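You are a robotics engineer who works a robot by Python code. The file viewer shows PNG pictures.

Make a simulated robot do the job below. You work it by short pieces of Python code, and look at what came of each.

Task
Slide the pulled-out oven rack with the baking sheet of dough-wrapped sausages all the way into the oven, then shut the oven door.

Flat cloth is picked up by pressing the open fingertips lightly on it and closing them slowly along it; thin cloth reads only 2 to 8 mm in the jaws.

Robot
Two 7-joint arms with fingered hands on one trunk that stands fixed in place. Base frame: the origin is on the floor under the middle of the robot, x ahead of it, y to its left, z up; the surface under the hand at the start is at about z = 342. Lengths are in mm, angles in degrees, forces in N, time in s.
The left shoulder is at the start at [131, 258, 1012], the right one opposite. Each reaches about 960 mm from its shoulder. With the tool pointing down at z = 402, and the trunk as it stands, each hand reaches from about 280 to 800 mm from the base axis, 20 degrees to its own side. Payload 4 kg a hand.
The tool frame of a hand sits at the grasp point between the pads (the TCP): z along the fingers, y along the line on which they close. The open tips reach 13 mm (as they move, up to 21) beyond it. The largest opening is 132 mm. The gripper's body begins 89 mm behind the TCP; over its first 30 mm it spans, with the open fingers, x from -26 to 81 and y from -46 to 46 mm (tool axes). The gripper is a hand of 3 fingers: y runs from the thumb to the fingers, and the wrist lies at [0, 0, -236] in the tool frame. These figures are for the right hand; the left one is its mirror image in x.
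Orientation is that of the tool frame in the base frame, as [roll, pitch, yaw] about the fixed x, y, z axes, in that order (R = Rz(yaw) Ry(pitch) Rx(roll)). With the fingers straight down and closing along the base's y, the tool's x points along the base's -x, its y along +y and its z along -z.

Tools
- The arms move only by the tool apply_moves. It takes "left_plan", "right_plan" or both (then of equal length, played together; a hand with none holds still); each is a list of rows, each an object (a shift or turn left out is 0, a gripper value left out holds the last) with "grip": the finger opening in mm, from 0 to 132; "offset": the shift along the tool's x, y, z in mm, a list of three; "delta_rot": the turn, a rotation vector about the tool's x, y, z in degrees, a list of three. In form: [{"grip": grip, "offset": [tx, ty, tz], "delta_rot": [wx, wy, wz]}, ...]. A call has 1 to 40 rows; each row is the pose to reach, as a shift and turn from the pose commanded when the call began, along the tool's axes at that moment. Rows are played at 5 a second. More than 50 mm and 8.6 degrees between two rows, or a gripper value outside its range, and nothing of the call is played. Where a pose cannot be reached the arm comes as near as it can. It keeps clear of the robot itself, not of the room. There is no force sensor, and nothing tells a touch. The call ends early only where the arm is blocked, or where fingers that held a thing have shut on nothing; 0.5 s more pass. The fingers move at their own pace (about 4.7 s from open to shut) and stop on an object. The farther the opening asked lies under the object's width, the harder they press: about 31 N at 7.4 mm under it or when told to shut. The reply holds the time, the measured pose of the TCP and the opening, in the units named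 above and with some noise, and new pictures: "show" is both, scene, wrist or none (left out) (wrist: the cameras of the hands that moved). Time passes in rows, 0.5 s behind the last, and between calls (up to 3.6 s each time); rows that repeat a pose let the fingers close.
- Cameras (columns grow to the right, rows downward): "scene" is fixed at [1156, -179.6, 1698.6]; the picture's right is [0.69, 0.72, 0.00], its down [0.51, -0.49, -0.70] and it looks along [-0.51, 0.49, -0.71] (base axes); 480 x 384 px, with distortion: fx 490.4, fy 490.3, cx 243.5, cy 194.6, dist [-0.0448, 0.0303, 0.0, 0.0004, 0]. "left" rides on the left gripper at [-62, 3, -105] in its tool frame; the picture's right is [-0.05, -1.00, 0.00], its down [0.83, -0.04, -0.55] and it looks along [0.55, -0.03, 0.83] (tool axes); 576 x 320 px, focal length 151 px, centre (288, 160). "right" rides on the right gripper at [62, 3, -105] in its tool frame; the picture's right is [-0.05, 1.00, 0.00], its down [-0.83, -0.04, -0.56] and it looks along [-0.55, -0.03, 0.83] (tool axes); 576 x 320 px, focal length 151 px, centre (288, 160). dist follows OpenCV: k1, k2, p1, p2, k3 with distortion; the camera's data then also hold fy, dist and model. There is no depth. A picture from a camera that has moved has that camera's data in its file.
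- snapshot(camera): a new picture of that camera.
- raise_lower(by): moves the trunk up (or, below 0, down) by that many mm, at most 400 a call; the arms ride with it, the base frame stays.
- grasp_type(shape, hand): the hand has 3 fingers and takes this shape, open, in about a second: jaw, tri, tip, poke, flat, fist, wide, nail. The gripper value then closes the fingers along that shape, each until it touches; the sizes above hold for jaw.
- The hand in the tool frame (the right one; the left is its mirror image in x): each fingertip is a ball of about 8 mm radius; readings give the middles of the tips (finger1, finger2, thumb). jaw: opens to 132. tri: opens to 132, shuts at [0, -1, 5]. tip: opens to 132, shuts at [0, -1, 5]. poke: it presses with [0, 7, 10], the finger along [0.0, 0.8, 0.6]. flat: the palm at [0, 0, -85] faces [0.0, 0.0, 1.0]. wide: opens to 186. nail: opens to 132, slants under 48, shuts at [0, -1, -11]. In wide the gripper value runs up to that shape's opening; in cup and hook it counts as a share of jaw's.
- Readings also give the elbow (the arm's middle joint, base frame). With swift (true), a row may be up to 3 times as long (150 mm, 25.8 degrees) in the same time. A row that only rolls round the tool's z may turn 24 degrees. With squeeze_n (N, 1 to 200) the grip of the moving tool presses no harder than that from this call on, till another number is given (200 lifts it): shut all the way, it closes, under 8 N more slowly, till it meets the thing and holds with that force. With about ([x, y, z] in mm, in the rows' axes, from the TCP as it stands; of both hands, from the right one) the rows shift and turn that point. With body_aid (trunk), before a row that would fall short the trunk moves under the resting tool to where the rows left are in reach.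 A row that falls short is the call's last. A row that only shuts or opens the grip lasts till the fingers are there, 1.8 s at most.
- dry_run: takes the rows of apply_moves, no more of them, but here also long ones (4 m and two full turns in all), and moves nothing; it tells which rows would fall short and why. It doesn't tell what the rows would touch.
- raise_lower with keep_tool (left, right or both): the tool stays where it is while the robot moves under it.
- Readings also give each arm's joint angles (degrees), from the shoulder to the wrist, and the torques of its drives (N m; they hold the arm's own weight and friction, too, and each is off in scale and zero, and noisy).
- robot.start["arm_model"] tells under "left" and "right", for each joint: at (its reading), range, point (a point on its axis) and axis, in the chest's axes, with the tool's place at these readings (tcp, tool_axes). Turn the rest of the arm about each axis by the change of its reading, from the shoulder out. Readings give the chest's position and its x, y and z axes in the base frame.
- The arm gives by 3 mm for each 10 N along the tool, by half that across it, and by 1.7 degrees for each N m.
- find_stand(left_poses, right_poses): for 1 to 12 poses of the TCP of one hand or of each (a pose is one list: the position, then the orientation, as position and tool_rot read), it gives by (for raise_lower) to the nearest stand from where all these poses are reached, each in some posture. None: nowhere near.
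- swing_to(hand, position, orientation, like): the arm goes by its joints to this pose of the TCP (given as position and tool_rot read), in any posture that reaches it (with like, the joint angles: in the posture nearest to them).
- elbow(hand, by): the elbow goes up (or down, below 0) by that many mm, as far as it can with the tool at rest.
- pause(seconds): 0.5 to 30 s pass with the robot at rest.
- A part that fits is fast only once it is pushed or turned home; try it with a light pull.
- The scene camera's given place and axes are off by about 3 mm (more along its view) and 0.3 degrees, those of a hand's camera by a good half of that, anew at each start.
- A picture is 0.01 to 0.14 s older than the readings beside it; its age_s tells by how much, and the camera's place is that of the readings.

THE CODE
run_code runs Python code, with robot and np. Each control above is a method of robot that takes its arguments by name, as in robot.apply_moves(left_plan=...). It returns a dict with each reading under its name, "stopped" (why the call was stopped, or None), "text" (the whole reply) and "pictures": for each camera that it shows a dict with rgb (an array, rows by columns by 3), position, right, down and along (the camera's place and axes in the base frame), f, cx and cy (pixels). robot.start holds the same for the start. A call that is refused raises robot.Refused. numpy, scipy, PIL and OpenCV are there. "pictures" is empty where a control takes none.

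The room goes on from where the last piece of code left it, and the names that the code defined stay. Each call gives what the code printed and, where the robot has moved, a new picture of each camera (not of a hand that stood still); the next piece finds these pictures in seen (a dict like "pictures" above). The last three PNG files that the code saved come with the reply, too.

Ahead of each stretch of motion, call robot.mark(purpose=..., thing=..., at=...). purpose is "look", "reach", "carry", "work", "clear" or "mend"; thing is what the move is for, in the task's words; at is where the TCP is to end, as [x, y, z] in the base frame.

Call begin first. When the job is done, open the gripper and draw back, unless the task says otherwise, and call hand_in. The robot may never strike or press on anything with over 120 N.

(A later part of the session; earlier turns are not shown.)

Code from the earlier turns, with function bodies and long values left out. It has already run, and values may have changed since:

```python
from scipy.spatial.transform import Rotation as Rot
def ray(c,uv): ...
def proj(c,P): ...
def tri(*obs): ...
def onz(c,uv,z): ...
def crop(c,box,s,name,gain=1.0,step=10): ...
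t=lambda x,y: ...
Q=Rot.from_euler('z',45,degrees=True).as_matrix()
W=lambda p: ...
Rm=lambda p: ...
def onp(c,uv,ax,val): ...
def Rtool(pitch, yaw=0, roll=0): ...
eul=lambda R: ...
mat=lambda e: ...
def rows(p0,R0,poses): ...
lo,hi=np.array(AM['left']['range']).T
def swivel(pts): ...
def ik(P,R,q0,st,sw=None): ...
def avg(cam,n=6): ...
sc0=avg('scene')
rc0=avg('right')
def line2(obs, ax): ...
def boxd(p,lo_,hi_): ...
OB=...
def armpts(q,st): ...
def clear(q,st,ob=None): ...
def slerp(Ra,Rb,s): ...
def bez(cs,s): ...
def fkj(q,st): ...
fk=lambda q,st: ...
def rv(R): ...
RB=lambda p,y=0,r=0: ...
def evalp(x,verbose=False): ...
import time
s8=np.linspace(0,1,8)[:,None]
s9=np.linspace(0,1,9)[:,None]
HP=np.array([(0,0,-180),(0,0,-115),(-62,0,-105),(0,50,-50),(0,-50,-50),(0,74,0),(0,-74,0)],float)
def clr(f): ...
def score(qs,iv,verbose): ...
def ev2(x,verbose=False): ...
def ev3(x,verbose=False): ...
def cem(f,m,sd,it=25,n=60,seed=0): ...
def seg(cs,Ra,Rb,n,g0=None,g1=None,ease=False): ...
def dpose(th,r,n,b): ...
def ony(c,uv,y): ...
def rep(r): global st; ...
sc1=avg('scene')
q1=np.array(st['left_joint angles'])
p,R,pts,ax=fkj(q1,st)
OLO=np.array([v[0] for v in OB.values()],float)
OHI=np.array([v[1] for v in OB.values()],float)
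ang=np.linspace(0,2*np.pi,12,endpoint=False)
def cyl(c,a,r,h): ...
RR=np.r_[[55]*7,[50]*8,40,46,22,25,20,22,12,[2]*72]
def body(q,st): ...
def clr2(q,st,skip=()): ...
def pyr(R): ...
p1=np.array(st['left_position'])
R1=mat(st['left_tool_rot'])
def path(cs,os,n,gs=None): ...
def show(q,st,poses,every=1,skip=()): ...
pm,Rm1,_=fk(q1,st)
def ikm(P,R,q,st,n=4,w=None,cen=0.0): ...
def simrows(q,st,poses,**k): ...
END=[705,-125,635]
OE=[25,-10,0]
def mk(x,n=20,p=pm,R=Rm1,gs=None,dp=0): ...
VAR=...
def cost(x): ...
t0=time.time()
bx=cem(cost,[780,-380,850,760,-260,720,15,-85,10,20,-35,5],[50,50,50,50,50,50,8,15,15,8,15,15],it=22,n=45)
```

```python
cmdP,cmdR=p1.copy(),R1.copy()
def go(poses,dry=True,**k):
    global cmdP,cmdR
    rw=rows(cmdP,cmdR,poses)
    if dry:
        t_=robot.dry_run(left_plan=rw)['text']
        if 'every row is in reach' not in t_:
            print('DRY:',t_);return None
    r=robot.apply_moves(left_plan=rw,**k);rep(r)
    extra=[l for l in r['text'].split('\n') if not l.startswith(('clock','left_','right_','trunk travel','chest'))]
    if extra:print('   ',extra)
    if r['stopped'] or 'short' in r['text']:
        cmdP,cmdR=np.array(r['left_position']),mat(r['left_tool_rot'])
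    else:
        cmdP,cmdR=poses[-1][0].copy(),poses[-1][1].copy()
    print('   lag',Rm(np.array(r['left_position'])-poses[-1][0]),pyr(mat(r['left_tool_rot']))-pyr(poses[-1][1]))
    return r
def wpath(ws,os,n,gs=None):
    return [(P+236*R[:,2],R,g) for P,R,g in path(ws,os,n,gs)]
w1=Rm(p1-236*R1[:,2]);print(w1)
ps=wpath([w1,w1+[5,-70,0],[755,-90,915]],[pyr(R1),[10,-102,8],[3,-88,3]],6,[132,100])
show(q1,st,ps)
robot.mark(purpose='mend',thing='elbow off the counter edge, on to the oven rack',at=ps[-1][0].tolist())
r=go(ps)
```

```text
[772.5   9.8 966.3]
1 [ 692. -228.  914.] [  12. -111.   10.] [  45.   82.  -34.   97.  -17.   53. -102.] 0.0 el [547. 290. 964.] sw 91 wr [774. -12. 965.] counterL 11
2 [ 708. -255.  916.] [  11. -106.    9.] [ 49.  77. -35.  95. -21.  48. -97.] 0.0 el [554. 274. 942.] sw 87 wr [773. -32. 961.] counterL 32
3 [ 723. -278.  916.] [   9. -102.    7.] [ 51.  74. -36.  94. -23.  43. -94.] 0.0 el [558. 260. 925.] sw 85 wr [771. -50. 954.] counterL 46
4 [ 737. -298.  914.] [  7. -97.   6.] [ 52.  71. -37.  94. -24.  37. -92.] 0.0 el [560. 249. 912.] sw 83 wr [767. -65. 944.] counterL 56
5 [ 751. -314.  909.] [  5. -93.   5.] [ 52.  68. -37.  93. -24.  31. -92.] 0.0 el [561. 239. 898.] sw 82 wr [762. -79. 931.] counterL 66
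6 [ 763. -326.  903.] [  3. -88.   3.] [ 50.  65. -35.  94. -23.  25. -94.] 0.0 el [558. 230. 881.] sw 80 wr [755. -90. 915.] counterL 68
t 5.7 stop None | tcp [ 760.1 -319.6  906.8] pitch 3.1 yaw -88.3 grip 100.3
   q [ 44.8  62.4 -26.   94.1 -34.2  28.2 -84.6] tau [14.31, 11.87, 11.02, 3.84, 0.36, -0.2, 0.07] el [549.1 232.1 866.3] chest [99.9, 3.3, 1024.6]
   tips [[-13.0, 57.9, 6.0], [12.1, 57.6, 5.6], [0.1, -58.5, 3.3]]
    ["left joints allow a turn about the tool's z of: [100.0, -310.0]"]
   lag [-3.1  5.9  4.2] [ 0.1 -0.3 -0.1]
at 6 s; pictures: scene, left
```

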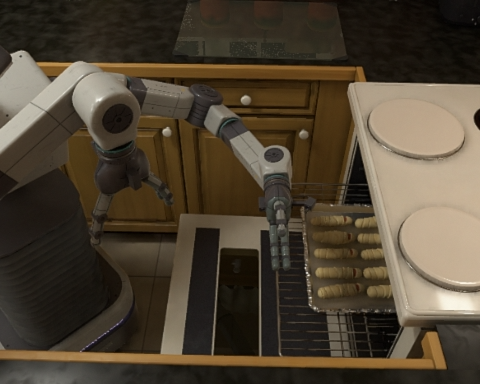

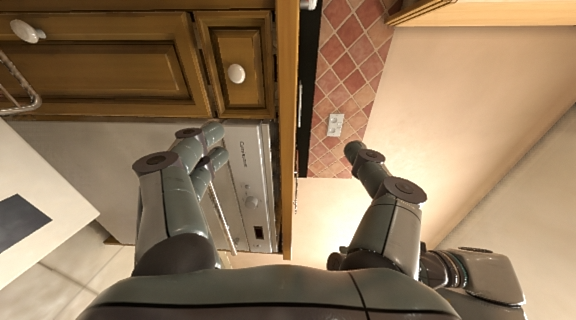

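```python
cmdP,cmdR=np.array(st['left_position']),mat(st['left_tool_rot'])
q1=np.array(st['left_joint angles']);pm,Rm1,_=fk(q1,st)
END=[700,-110,635];OE=[22,-5,0]
def mk(x,n=20,p=pm,R=Rm1,gs=None,dp=0):
    return path([Rm(p),x[0:3],END],[pyr(R),x[3:6]+[dp,0,0],OE],n,gs)
def cost(x):
    tot=[]
    for v in VAR:
        ps=mk(x,14,dp=v['dp']);sr=simrows(q1,st,ps,n=3,**v['k']);qs=np.array([q1]+[a for a,_ in sr])
        c=np.array([clr2(q,st)[0] for q in qs[1:]])
        lim=np.minimum(qs-lo,hi-qs).min()
        tot.append(8*np.maximum(0,60-c).sum()+10*max(b for _,b in sr)+15*max(0,20-lim)+0.05*(np.diff(qs,axis=0)**2).sum()+3*max(0,100-clr2(qs[-1],st,('rack','tray'))[0]))
    ps=[(pm,Rm1,0)]+mk(x,14)
    L=sum(np.linalg.norm(a[0]-b[0]) for a,b in zip(ps,ps[1:]));A=sum(np.degrees(np.linalg.norm(rv(a[1].T@b[1]))) for a,b in zip(ps,ps[1:]))
    return 0.5*max(tot)+0.5*np.mean(tot)+L+2*A
bx=cem(cost,[720,-330,740,0,-60,-10],[40,40,40,8,12,12],it=14,n=35);print(bx)
q=show(q1,st,mk(bx[1],16),1)
for v in VAR: print(simrows(q1,st,mk(bx[1],16,dp=v['dp']),**v['k'])[-1][0])
print(robot.dry_run(left_plan=rows(cmdP,cmdR,mk(bx[1],16,cmdP,cmdR)))['text'])
```

```text
(np.float64(781.4503768524712), array([ 691.4, -438. ,  709.8,  -11.8,  -79.9,  -30.7]))
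1 [ 749. -330.  887.] [  1. -87.  -1.] [ 42.  58. -26.  94. -33.  25. -86.] 0.0 el [542. 224. 842.] sw 73 wr [736. -94. 893.] counterL 68
2 [ 741. -340.  864.] [  0. -85.  -4.] [ 39.  54. -25.  95. -33.  22. -87.] 0.0 el [530. 217. 820.] sw 71 wr [ 722. -105.  864.] counterL 74
3 [ 735. -346.  841.] [ -1. -83.  -7.] [ 36.  51. -24.  96. -33.  19. -88.] 0.0 el [516. 211. 799.] sw 69 wr [ 705. -112.  838.] counterL 84
4 [ 729. -349.  819.] [ -1. -80. -10.] [ 33.  47. -22.  97. -33.  15. -90.] 0.0 el [499. 207. 779.] sw 66 wr [ 687. -117.  814.] counterL 93
5 [ 723. -349.  798.] [ -1. -77. -12.] [ 29.  43. -21.  98. -34.  12. -92.] 0.0 el [479. 205. 761.] sw 63 wr [ 668. -119.  792.] knob3 104
6 [ 718. -345.  778.] [ -1. -73. -13.] [ 25.  39. -19.  99. -35.   8. -94.] 0.0 el [456. 203. 743.] sw 60 wr [ 648. -119.  773.] knob3 94
7 [ 714. -337.  760.] [ -1. -68. -14.] [ 22.  35. -16. 101. -36.   4. -96.] 0.0 el [430. 202. 727.] sw 56 wr [ 626. -117.  757.] knob3 88
8 [ 710. -326.  742.] [  0. -63. -15.] [ 18.  31. -14. 102. -39.  -0. -98.] 0.0 el [401. 201. 713.] sw 52 wr [ 604. -115.  743.] knob3 74
9 [ 707. -311.  725.] [  2. -58. -14.] [  14.   26.  -12.  104.  -42.   -4. -100.] 0.0 el [370. 198. 701.] sw 48 wr [ 581. -111.  732.] knob3 69
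10 [ 704. -293.  709.] [  4. -52. -14.] [  11.   21.  -10.  106.  -45.   -9. -102.] 0.0 el [338. 195. 692.] sw 43 wr [ 558. -107.  724.] rack 64
11 [ 702. -271.  694.] [  6. -45. -13.] [   8.   16.   -8.  108.  -49.  -14. -104.] 0.0 el [306. 191. 686.] sw 39 wr [ 536. -104.  717.] rack 61
12 [ 700. -246.  680.] [  8. -38. -11.] [   5.   12.   -7.  109.  -53.  -19. -105.] 0.0 el [277. 186. 684.] sw 35 wr [ 517. -101.  714.] rack 60
13 [ 699. -217.  668.] [ 11. -31.  -9.] [   3.    9.   -6.  111.  -57.  -26. -106.] 0.0 el [255. 183. 684.] sw 32 wr [500. -99. 713.] rack 62
14 [ 699. -185.  656.] [ 14. -23.  -7.] [   1.    7.   -6.  112.  -58.  -33. -107.] 0.0 el [237. 181. 684.] sw 30 wr [488. -97. 714.] rack 64
15 [ 699. -149.  645.] [ 18. -14.  -4.] [  -0.    4.   -5.  114.  -59.  -41. -110.] 0.0 el [224. 176. 685.] sw 27 wr [481. -94. 718.] rack 68
16 [ 700. -110.  635.] [22. -5.  0.] [  -1.    2.   -4.  115.  -58.  -50. -113.] 0.0 el [214. 168. 685.] sw 25 wr [482. -91. 724.] rack 73
[  -0.5    2.2   -3.8  114.7  -57.8  -49.6 -113.5]
[  -0.2   15.6  -10.5  115.2  -53.7  -58.7 -104.5]
[   0.5  -10.2    2.3  114.5  -60.4  -41.  -122.3]
[  -0.5    1.4   -3.4  114.7  -58.   -49.1 -114. ]
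[  -0.4   13.3   -9.3  115.1  -54.5  -57.2 -106. ]
every row is in reach
left fingertips at the last pose, as now bent (base frame): [[556.0, 415.0, 577.0], [572.0, 396.0, 577.0], [596.0, 432.0, 686.0]]
at 6 s; pictures: scene
```

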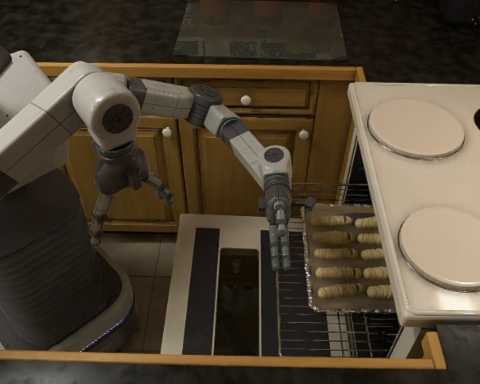

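```python
def timed(dense,vmm=35,vdeg=7,g=None,start=None,ease=0.5):
    P0_,R0_=start or (cmdP,cmdR)
    al=[(P0_,R0_,None)]+dense
    d=np.r_[0,np.cumsum([max(np.linalg.norm(a[0]-b[0])/vmm,np.degrees(np.linalg.norm(rv(a[1].T@b[1])))/vdeg,1e-6) for a,b in zip(al,al[1:])])]
    n=max(2,int(np.ceil(d[-1]+2*(1-ease))));w=np.ones(n);w[0]=w[-1]=ease;u=np.cumsum(w)/w.sum()*d[-1]
    out=[]
    for j,x in enumerate(u):
        i=min(max(np.searchsorted(d,x),1),len(d)-1);s=(x-d[i-1])/(d[i]-d[i-1])
        gg=al[i][2] if g is None else float(np.interp((j+1)/n,np.linspace(0,1,len(g)),g))
        out.append((al[i-1][0]+(al[i][0]-al[i-1][0])*s,slerp(al[i-1][1],al[i][1],s),gg))
    return out
END=[705,-95,625];OE=[22,-2,0]
ps=timed(mk(bx[1],100,cmdP,cmdR),g=[100,40]);print(len(ps));show(q1,st,ps,4)
robot.mark(purpose='reach',thing='oven rack',at=W([770,-90,594]).tolist())
r=go(ps)
```

```text
16
1 [ 755. -328.  893.] [  2. -88.   1.] [ 44.  59. -26.  93. -34.  27. -86.] 0.0 el [546. 223. 849.] sw 74 wr [746. -92. 901.] counterL 68
5 [ 718. -341.  768.] [ -1. -71. -14.] [ 24.  37. -17.  99. -35.   6. -96.] 0.0 el [443. 202. 735.] sw 58 wr [ 640. -118.  763.] rack 92
9 [ 705. -266.  690.] [  6. -44. -13.] [   7.   14.   -7.  107.  -50.  -13. -105.] 0.0 el [293. 183. 683.] sw 36 wr [ 536. -101.  712.] rack 57
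13 [ 703. -165.  645.] [ 15. -18.  -6.] [   0.    0.   -2.  111.  -62.  -32. -109.] 0.0 el [210. 159. 684.] sw 23 wr [487. -93. 707.] rack 62
16 [705. -95. 625.] [22. -2.  0.] [  -0.   -4.    0.  113.  -61.  -46. -114.] 0.0 el [192. 143. 685.] sw 18 wr [486. -87. 714.] rack 71
t 9.4 stop None | tcp [704.8 -98.6 621.4] pitch 21.9 yaw -1.9 grip 39.6
   q [  -0.2   -5.8    1.2  112.3  -62.8  -44.5 -114. ] tau [4.32, -1.42, -0.15, 9.3, -1.04, 0.24, 0.06] el [185.3 135.5 687.2] chest [98.9, -0.3, 1026.3]
   tips [[-11.8, 27.2, 5.0], [11.9, 27.0, 5.7], [0.4, -27.8, 3.9]]
    ["left joints allow a turn about the tool's z of: [110.0, 0.0]"]
   lag [-0.2 -3.6 -3.6] [-0.1  0.1 -0. ]
at 9 s; pictures: scene, left
```

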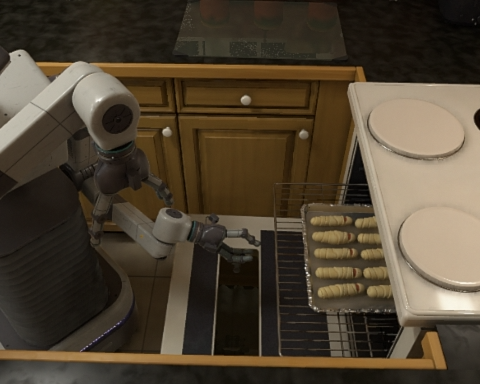

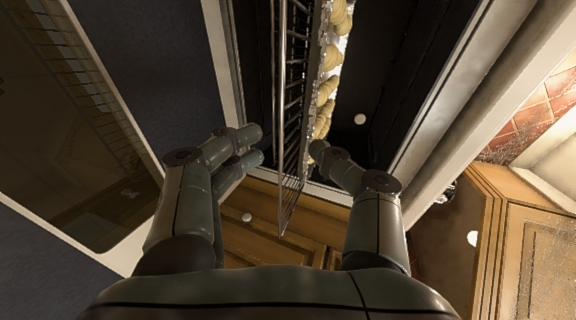

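```python
lc2=avg('left',4);sc2=avg('scene',4)
r=robot.snapshot(camera='left');print([k for k in r]); 
crop(lc2,(200,0,420,250),5,'a.png',1.7)
crop(sc2,(190,170,400,370),5,'b.png',1.6)
print(Rm(lc2['position']),Rm(seen['left']['position']))
for y in (241,247.5,254.3,261.2,268,275.3,282.6): print(y,onp(sc0,(285,y),2,596))
R=mat(st['left_tool_rot'])
for tp in st['left_fingertips']:
    P=np.array(st['left_position'])+R@np.array(tp);print(Rm(P),proj(sc2,P),proj(lc2,P))
```

```text
['stopped', 'text', 'taken', 'pictures']
[608.5 -34.2 657.8] [608.5 -34.2 657.8]
241 [794.8 -42.5 596. ]
247.5 [793.8 -66.4 596. ]
254.3 [792.8 -90.8 596. ]
261.2 [ 791.8 -115.   596. ]
268 [ 790.8 -138.3  596. ]
275.3 [ 789.8 -162.7  596. ]
282.6 [ 788.8 -186.5  596. ]
[699.7 -86.7 594.3] [252. 253.] [253.3 133. ]
[ 699.6 -110.4  594.2] [252.  259.8] [255.7 158. ]
[718.7 -99.5 645.7] [259.2 245.3] [320.7 150.5]
at 9 s; pictures: a.png, b.png
```

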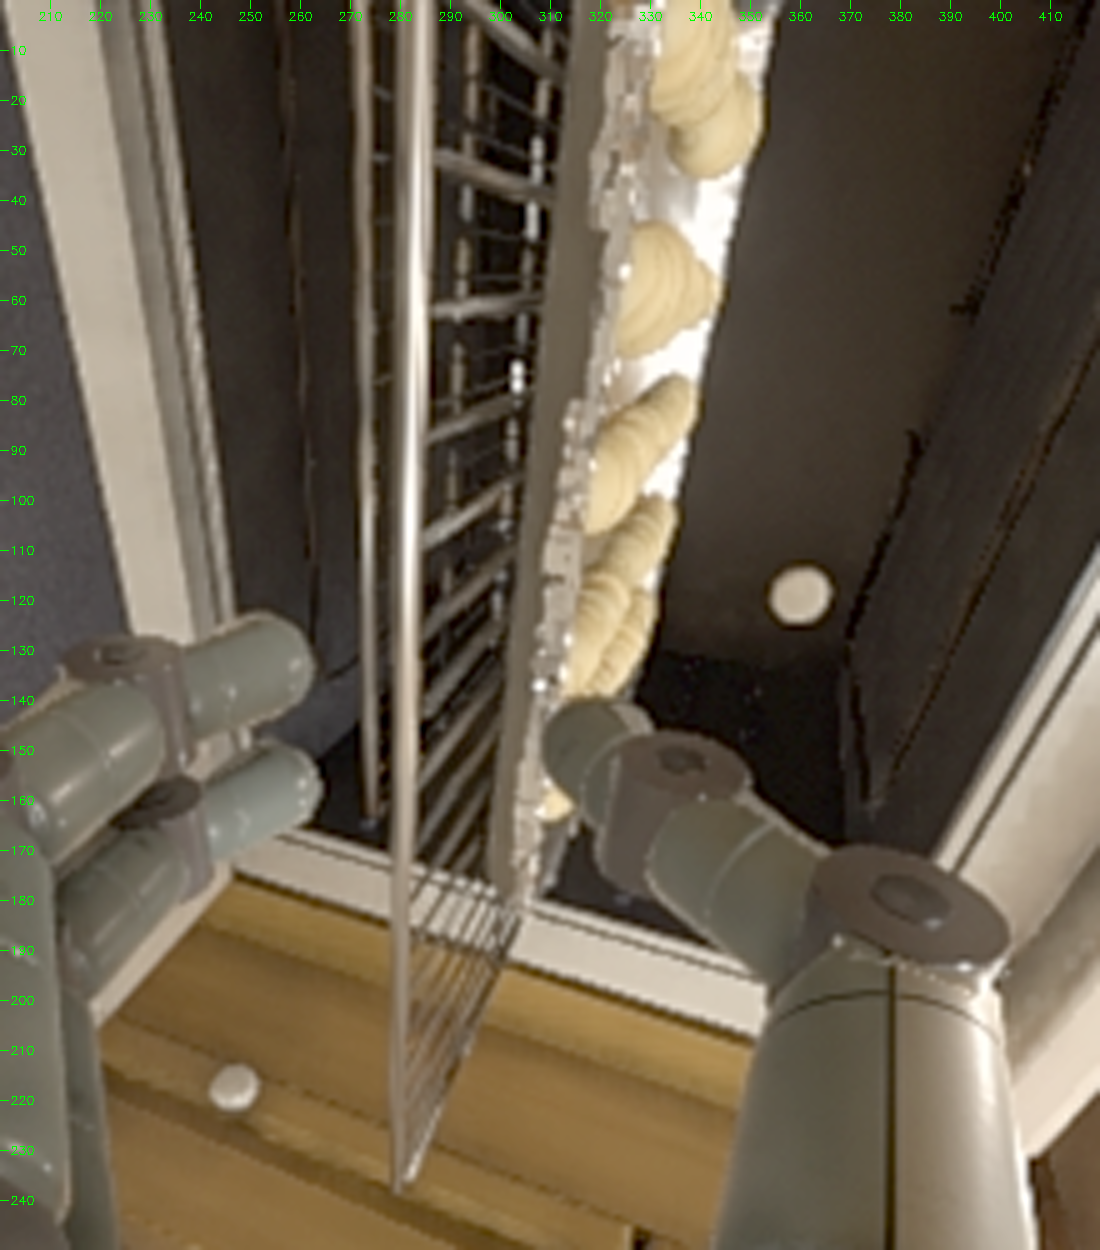

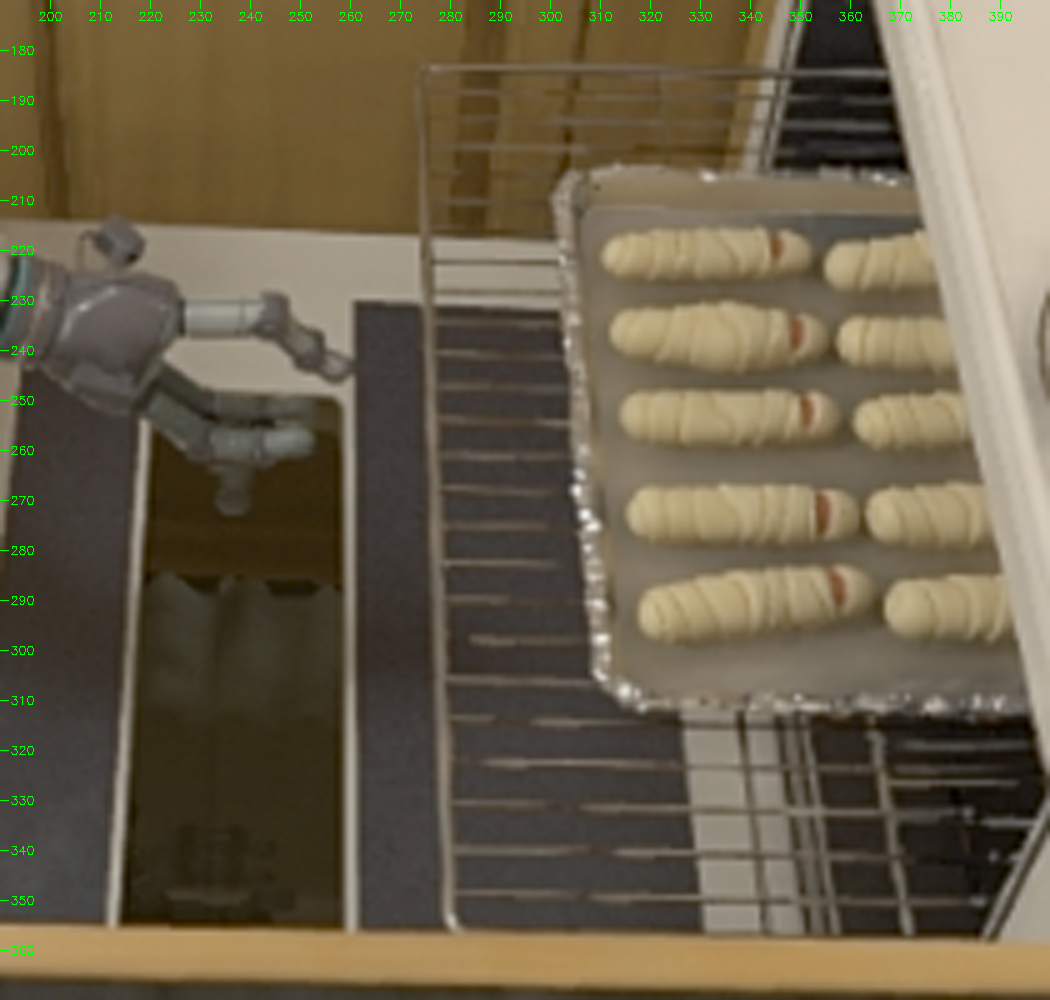

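```python
def fixs(c):
    c=dict(c);c['cx']=243.5-1.6;c['cy']=194.6-1.7;return c
s2=fixs(sc2)
print('bar',line2([(s2,(276.3,255)),(lc2,(282.8,62)),(lc2,(281.8,120)),(rc0,(400,86))],1))
print('bar',line2([(s2,(276.3,255)),(lc2,(281.8,120))],1))
print('corner',Rm(tri((s2,(280.5,355)),(lc2,(280,238)))[0]))
print('low bar',line2([(s2,(367,327)),(lc2,(273.3,100))],1))
print('tray front top',line2([(s2,(305,260)),(lc2,(315,85))],1))
print('door inner end',line2([(s2,(337.5,317)),(lc2,(233,100))],1), onp(lc2,(233,100),2,342),onp(s2,(337.5,317),2,342))
print('strip end',line2([(s2,(326.5,317)),(lc2,(220.5,100))],1))
print('sill',line2([(s2,(352.5,317)),(lc2,(243.5,100))],1))
print('mouth top',line2([(rc0,(520,148)),(lc2,(410,127))],1))
print('wires',[onp(lc2,uv,2,594) for uv in [(290,32),(290,62),(290,85.5),(290,105),(290,122)]])
print('side',[onp(s2,uv,2,594) for uv in [(280,183.3),(365,185)]],[onp(s2,uv,2,594) for uv in [(283,349),(385,350.5)]])
print('front',[onp(s2,uv,2,594) for uv in [(274.3,190),(279.7,350)]])
print('back wall',onp(lc2,(350,131),1,-400))
```

```text
bar (array([773.6, 586.4]), array([ 0.4,  0.2,  0.1, -0.6]))
bar (array([773.2, 586.5]), array([ 0., -0.]))
corner [ 775.7 -392.8  585.2]
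low bar (array([1033.6,  444.7]), array([-0.,  0.]))
tray front top (array([850.6, 604.9]), array([0., 0.]))
door inner end (array([974.3, 344.7]), array([-0., -0.])) [ 977.5 -154.3  342. ] [ 974.9 -144.3  342. ]
strip end (array([942.9, 328.8]), array([0., 0.]))
sill (array([1020.8,  346.3]), array([0., 0.]))
mouth top (array([1022.1,  802.6]), array([-0., -0.]))
wires [array([770.4, -19.7, 594. ]), array([773.5, -42. , 594. ]), array([776.4, -63.4, 594. ]), array([779.2, -84.7, 594. ]), array([ 782.2, -106.5,  594. ])]
side [array([793.8, 191.7, 594. ]), array([1067.8,  188.7,  594. ])] [array([ 780. , -382.4,  594. ]), array([1026.4, -383.1,  594. ])]
front [array([774.5, 160.7, 594. ]), array([ 771.9, -385.1,  594. ])]
back wall [1522.6 -400.   704.2]
at 9 s; pictures: none, as the robot has not moved
```

```python
print('rack tilt',[onp(lc2,uv,1,-393) for uv in [(282,236),(293,211),(304,184),(314,166)]])
cmdP=np.array(st['left_position'])
ps=path([Rm(cmdP),[725,-101,592],[754,-102,588.5]],[pyr(cmdR),[13,0,0],[12,0,0]],8,[40,0,0])
show(np.array(st['left_joint angles']),st,ps+path([[754,-102,588.5],[1025,-102,588.5]],[[12,0,0]],8),4,('rack','tray'))
robot.mark(purpose='reach',thing='oven rack',at=ps[-1][0].tolist())
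r=go(ps)
lc3=avg('left',3);crop(lc3,(200,60,400,230),6,'a.png',1.6)
print(proj(lc3,W([773.5,-102,586.5])),proj(lc3,W([773.5,-70,586.5])))
```

```text
rack tilt [array([ 783.9, -393. ,  587.9]), array([ 860.2, -393. ,  587.7]), array([ 974.8, -393. ,  584.8]), array([1086.8, -393. ,  591.6])]
1 [710. -99. 614.] [20. -2.  0.] [   1.   -5.    2.  108.  -67.  -42. -109.] 0.0 el [188. 131. 686.] sw 17 wr [488. -93. 695.] cabL 173
5 [ 733. -101.  595.] [14. -0.  0.] [  4.  -2.   4.  99. -81. -39. -92.] 0.0 el [213. 133. 680.] sw 20 wr [ 504. -100.  651.] door 159
9 [ 788. -102.  588.] [12.  0.  0.] [ 11.   2.   7.  90. -81. -37. -88.] 0.0 el [259. 122. 674.] sw 22 wr [ 557. -102.  638.] door 152
13 [ 923. -102.  588.] [12.  0.  0.] [ 29.  11.  10.  68. -78. -31. -85.] 0.0 el [373.  86. 687.] sw 24 wr [ 692. -102.  638.] door 152
16 [1025. -102.  588.] [12.  0.  0.] [ 46.  20.   5.  42. -87. -26. -68.] 0.0 el [472.  61. 737.] sw 30 wr [ 794. -102.  638.] door 152
t 11.5 stop None | tcp [ 756.3 -103.2  589.4] pitch 11.6 yaw 0.1 grip 0.1
   q [  6.   -0.4   4.9  95.4 -83.5 -39.3 -87.2] tau [5.02, 0.37, 1.11, 9.73, -0.54, 0.04, 0.03] el [232.5 134.6 676.2] chest [101.0, 0.4, 1023.5]
   tips [[-12.2, 3.8, 3.8], [11.9, 5.0, 4.1], [0.5, -1.8, 1.8]]
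    ["left joints allow a turn about the tool's z of: [110.0, -200.0]"]
   lag [ 2.3 -1.2  0.9] [-0.4  0.1 -0.2]
[286.7 141.4] [288.8 105. ]
at 11 s; pictures: scene, left, a.png
```

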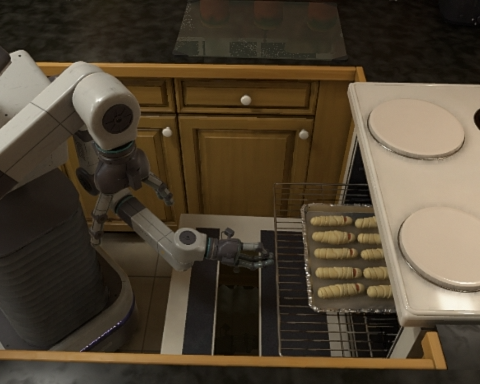

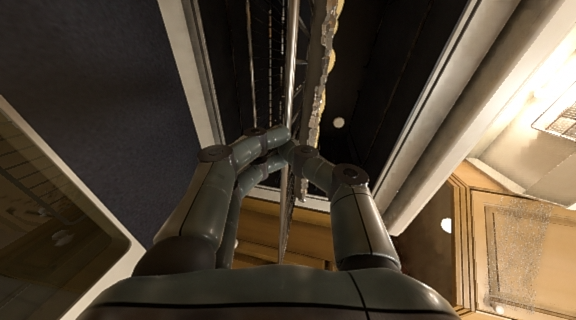

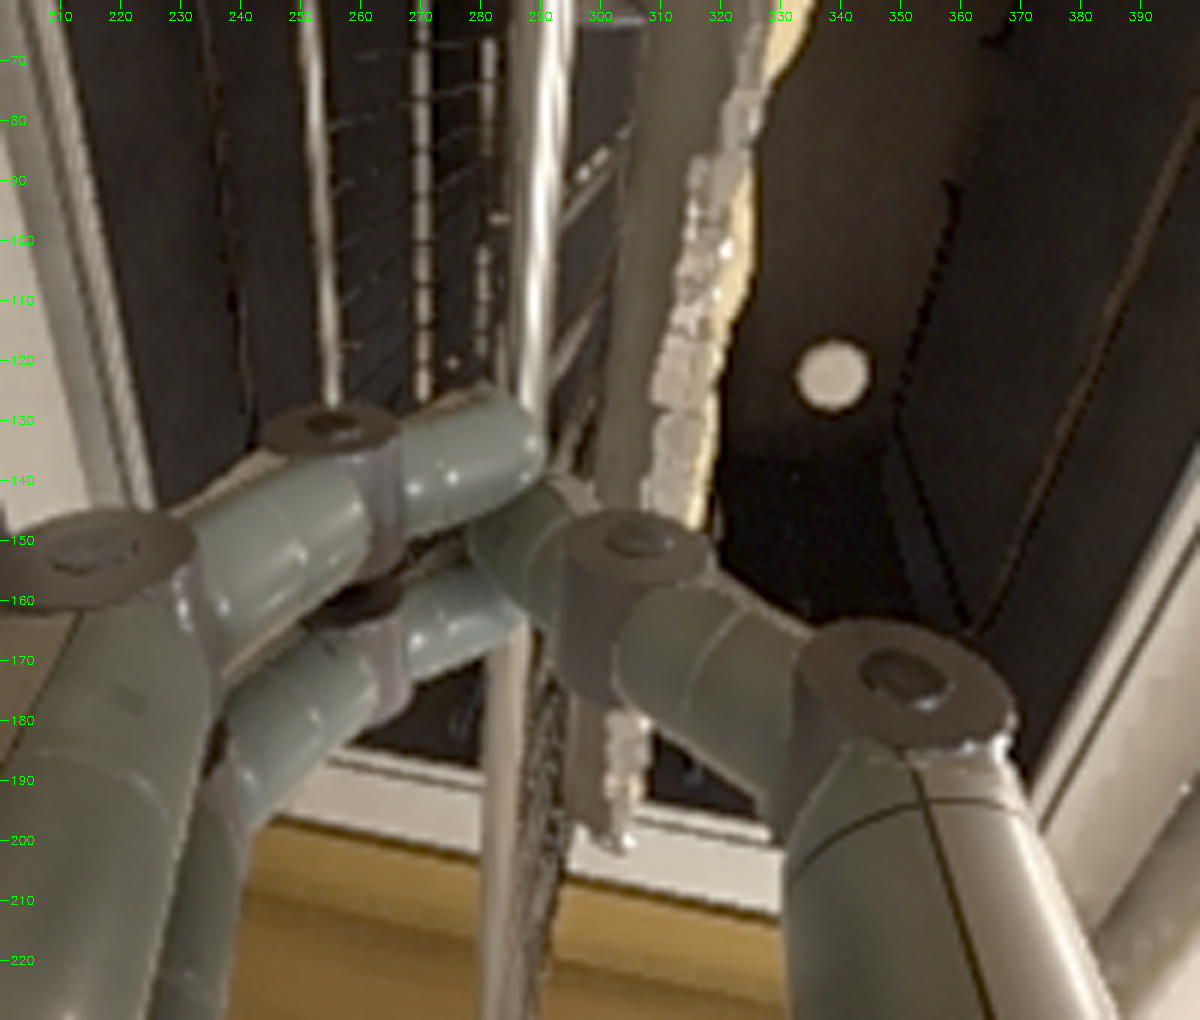

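```python
cmdP=np.array(st['left_position'])
robot.mark(purpose='work',thing='oven rack with the baking sheet',at=W([1020,-103,588]).tolist())
ps=[(W([a,-103,588.5]),cmdR,None) for a in (760,766,776,789,802,814,822)]
r=go(ps)
lc4=avg('left',2);sc4=fixs(avg('scene',2));crop(lc4,(200,60,400,230),5,'a.png',1.6);crop(sc4,(190,170,400,370),5,'b.png',1.6)
```

```text
t 13.4 stop None | tcp [ 818.9 -100.3  592.7] pitch 11.6 yaw 0.1 grip 0.1
   q [ 13.8   3.4   7.8  88.  -78.9 -36.4 -89.4] tau [8.37, 2.88, 1.9, 9.11, -0.43, 0.05, 0.01] el [282.3 116.5 674.5] chest [101.0, 0.5, 1023.5]
   tips [[-12.2, 3.8, 3.8], [11.9, 5.0, 4.1], [0.0, -1.5, 0.8]]
    ["left joints allow a turn about the tool's z of: [110.0, -190.0]"]
   lag [-3.1  2.7  4.2] [-0.4  0.1 -0.2]
at 13 s; pictures: scene, left, a.png, b.png
```

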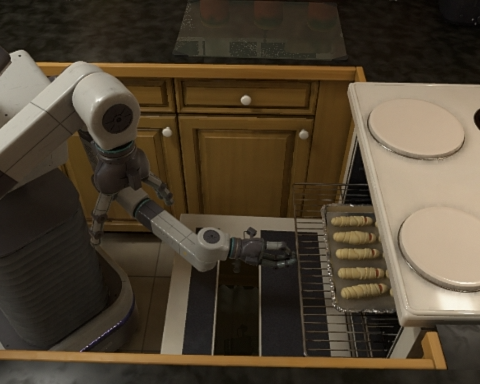

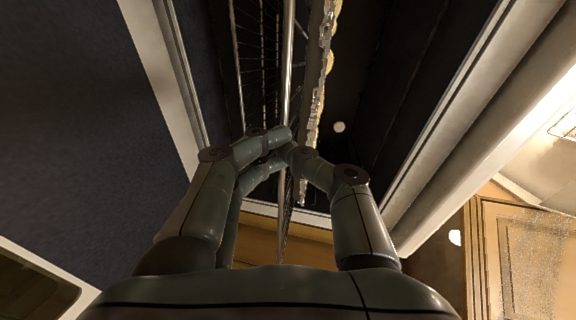

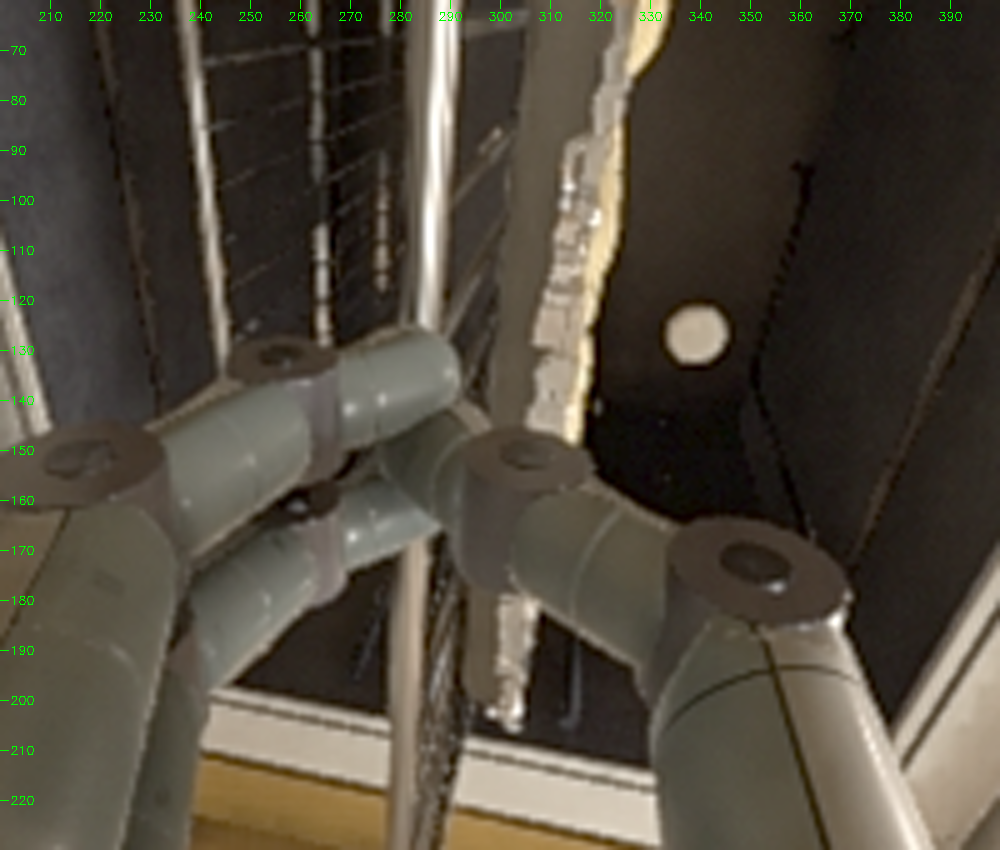

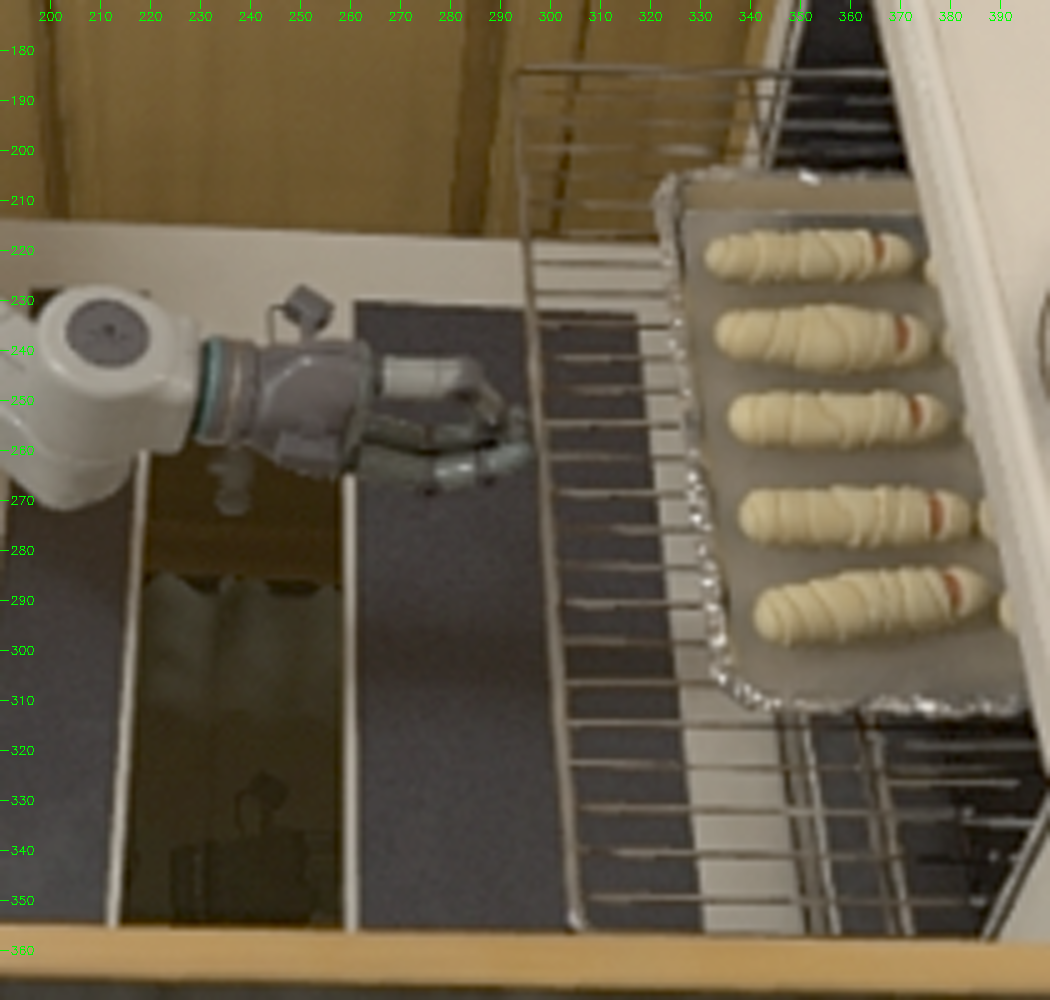

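```python
cmdP=np.array(st['left_position'])
As=[826,842,860,878,896,914,932,950,967,982,994,1002,1007]
ps=[(W([a,-100.5,np.interp(a,[819,900],[592.7,590])]),cmdR,None) for a in As]
r=go(ps)
lc5=avg('left',2);sc5=fixs(avg('scene',3));rc5=avg('right',3);crop(lc5,(100,0,460,260),3,'a.png',1.8,20);crop(sc5,(260,160,420,370),5,'b.png',1.6);crop(rc5,(400,20,576,200),5,'c.png',1.9)
```

```text
t 16.4 stop None | tcp [1008.3 -102.   589. ] pitch 11.6 yaw -0.1 grip 0.1
   q [ 41.4  18.8   5.9  49.6 -82.7 -27.5 -73.7] tau [13.65, 8.5, 3.78, 6.49, 0.31, -0.28, 0.03] el [454.9  71.2 719.7] chest [101.4, 0.5, 1023.5]
   tips [[-12.7, 5.7, 4.4], [12.1, 4.6, 5.7], [-0.1, -3.5, 2.6]]
    ["left joints allow a turn about the tool's z of: [100.0, -240.0]"]
   lag [ 1.3 -1.5 -1. ] [-0.4 -0.1 -0.2]
at 16 s; pictures: scene, left, a.png, b.png, c.png
```

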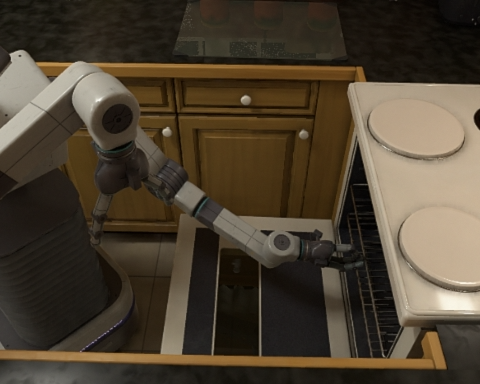

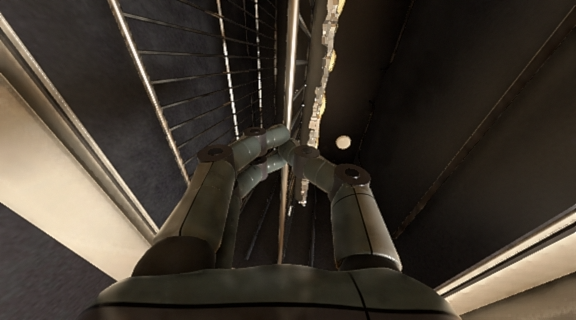

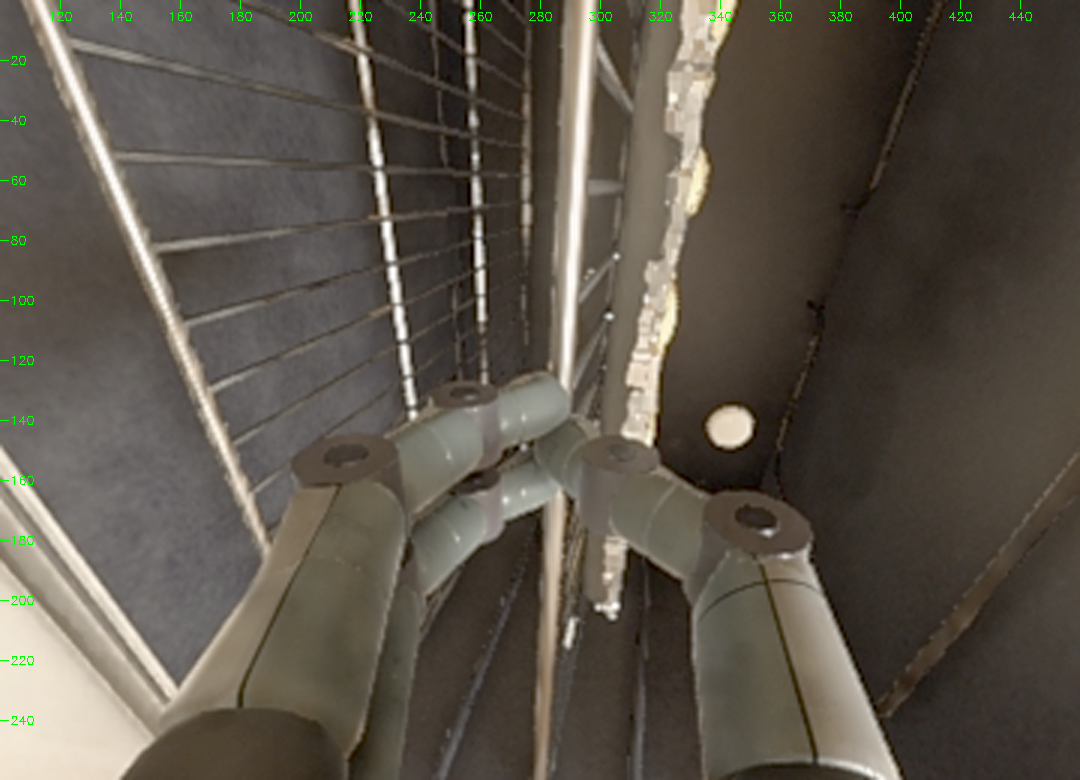

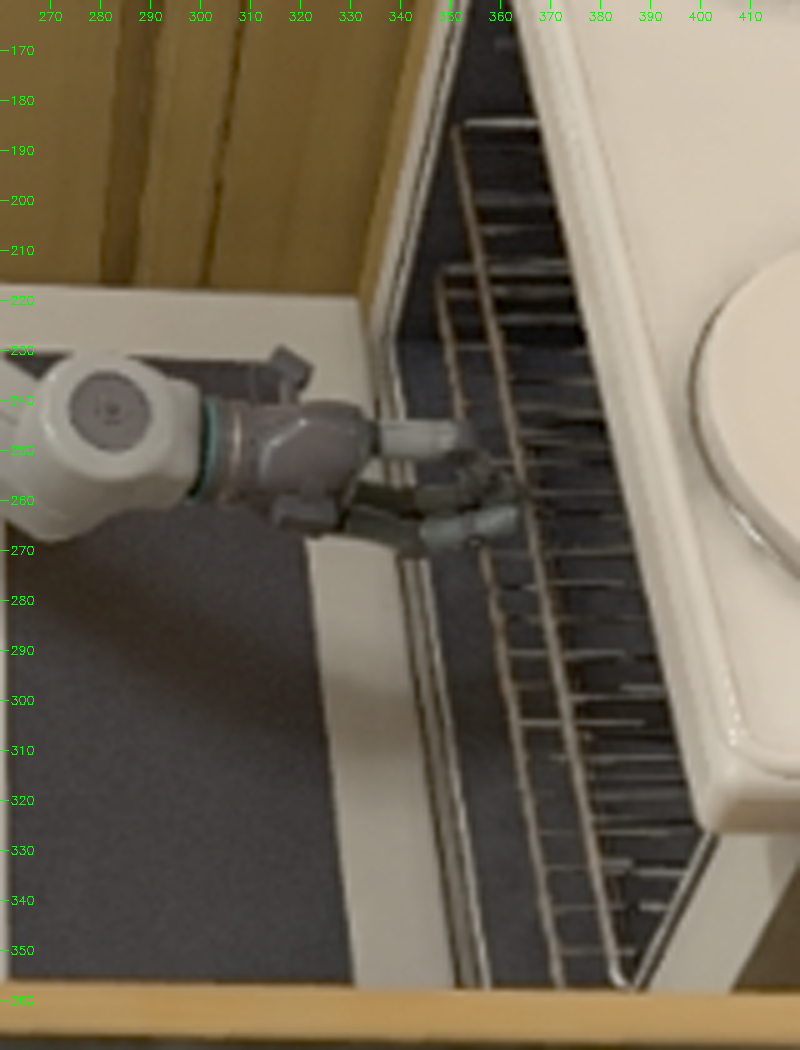

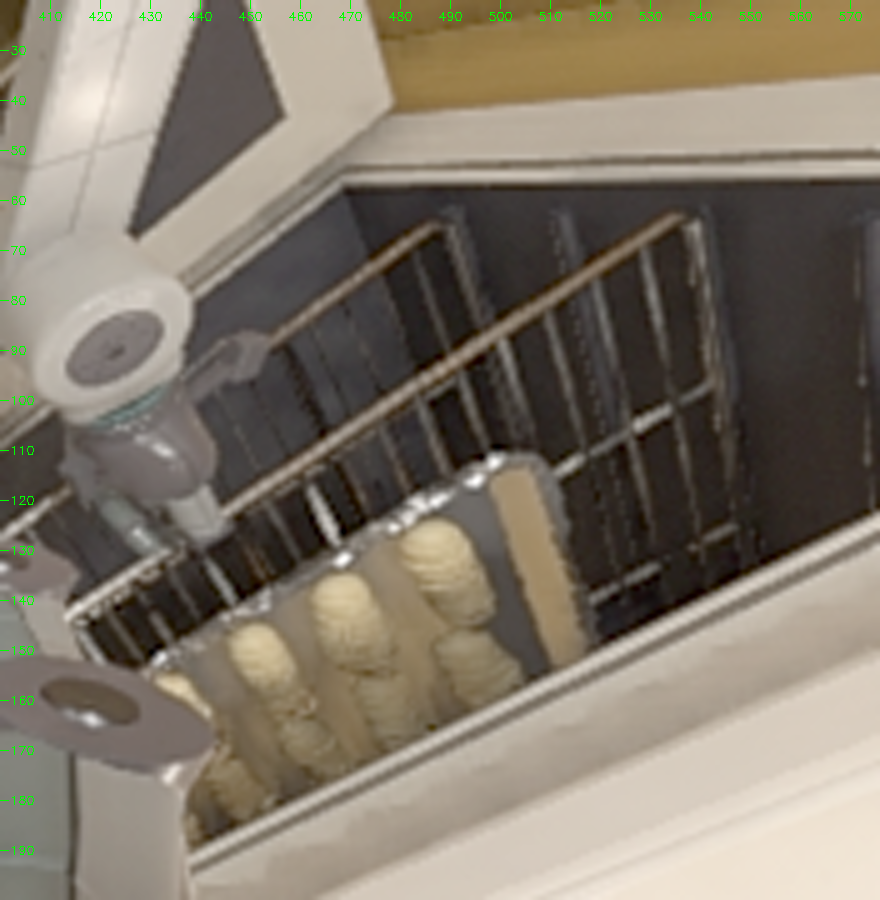

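```python
print('upper',onp(sc5,(373.3,300),2,586.5),'lower',line2([(sc5,(362.3,300)),(lc5,(148,80))],1))
def force(st,ref):
    # change of the force on the hand, from the change of the drive torques
    p,R,pts,ax=fkj(st['left_joint angles'],st);J=np.cross(ax,(p-pts)/1000)
    return Rm(-np.linalg.lstsq(J,np.array(st['left_joint torques'])-np.array(ref['left_joint torques']),rcond=None)[0])
ref=st;cmdP=np.array(st['left_position']);c0=Rm(cmdP)
r=go([(W(c0+[d,0,0]),cmdR,None) for d in (3,6,9,12,14)])
print('dF',force(st,ref))
sc6=fixs(avg('scene',3));crop(sc6,(320,240,420,370),8,'b.png',1.6)
```

```text
upper [1024.  -236.7  586.5] lower (array([1031.4,  453.2]), array([-0., -0.]))
t 17.5 stop None | tcp [1019.3 -102.9  588.8] pitch 11.5 yaw -0.1 grip 0.1
   q [ 43.7  20.1   4.6  45.9 -84.3 -27.1 -70.6] tau [15.52, 10.22, 4.25, 5.84, 0.37, -0.06, 0.08] el [463.2  70.2 728.2] chest [100.6, -0.1, 1023.7]
   tips [[-12.7, 5.7, 4.4], [12.1, 4.6, 5.7], [-0.1, -3.5, 2.6]]
    ["left joints allow a turn about the tool's z of: [100.0, -240.0]"]
   lag [-3.  -0.9 -0.2] [-0.5 -0.1 -0.2]
dF [-10.8   1.8   2.9]
at 18 s; pictures: scene, left, b.png
```

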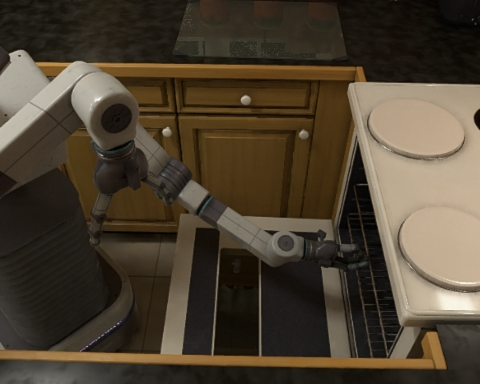

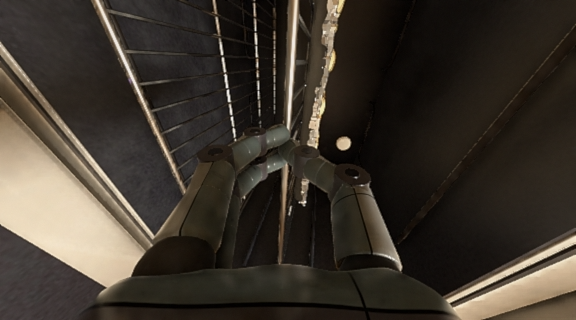

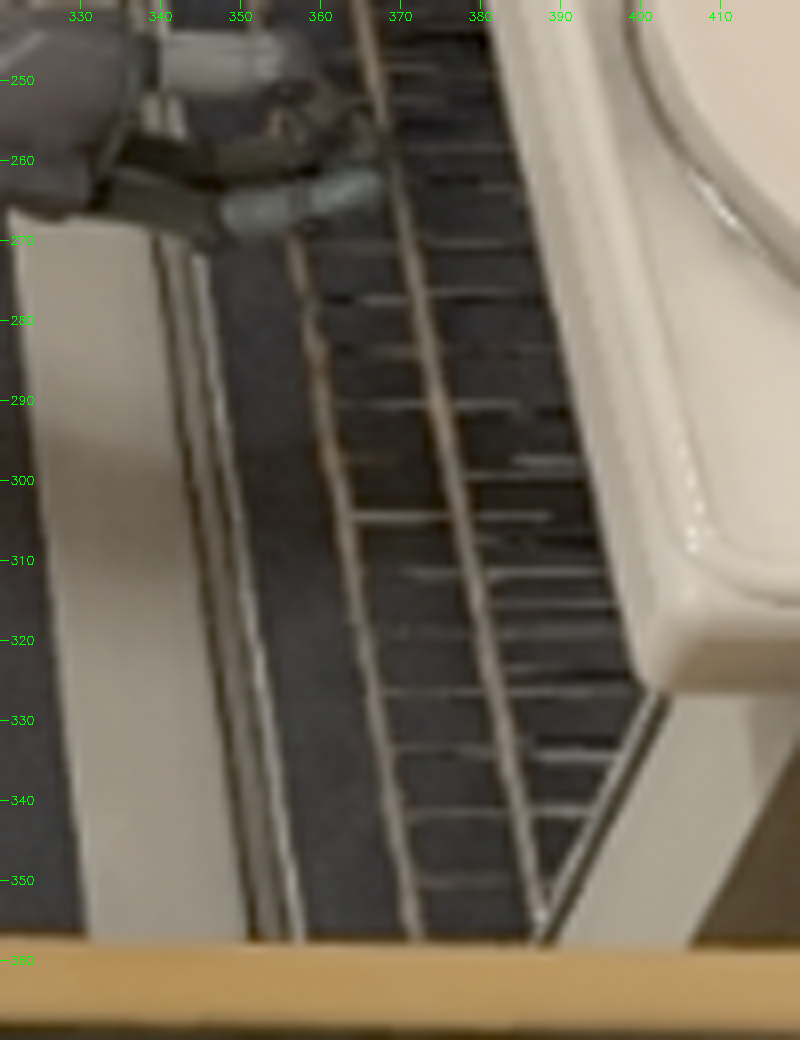

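```python
ref2=st;c0=Rm(cmdP)
r=go([(W(c0+[d,0,0]),cmdR,None) for d in (2,4)])
print('dF',force(st,ref),'moved',Rm(np.array(st['left_position'])-ref2['left_position']))
sc7=fixs(avg('scene',3))
for c in (sc5,sc6,sc7):
    g=c['rgb'][298:302,368:384].astype(float).mean((0,2));g=np.maximum(g-np.median(g),0);x=368.5+(g**2@np.arange(16))/(g**2).sum();print(x,onp(c,(x,300),2,586.5))
```

```text
t 18.1 stop None | tcp [1019.4 -103.   588.8] pitch 11.6 yaw -0.0 grip 0.1
   q [ 44.   20.1   4.4  45.4 -84.3 -27.1 -70.6] tau [19.15, 12.16, 4.62, 6.51, 0.35, 0.53, 0.09] el [462.3  68.9 728.9] chest [98.6, -0.7, 1026.6]
   tips [[-12.7, 5.7, 4.4], [12.1, 4.6, 5.7], [-0.1, -3.5, 2.6]]
    ["left joints allow a turn about the tool's z of: [100.0, -240.0]"]
   lag [-7.  -1.  -0.2] [-0.4 -0.  -0.1]
dF [-23.2   5.1   4.4] moved [ 0.1 -0.1  0. ]
373.0614665922585 [1023.4 -236.7  586.5]
376.81372614819975 [1033.3 -236.6  586.5]
376.8089342423771 [1033.3 -236.6  586.5]
at 18 s; pictures: scene
```

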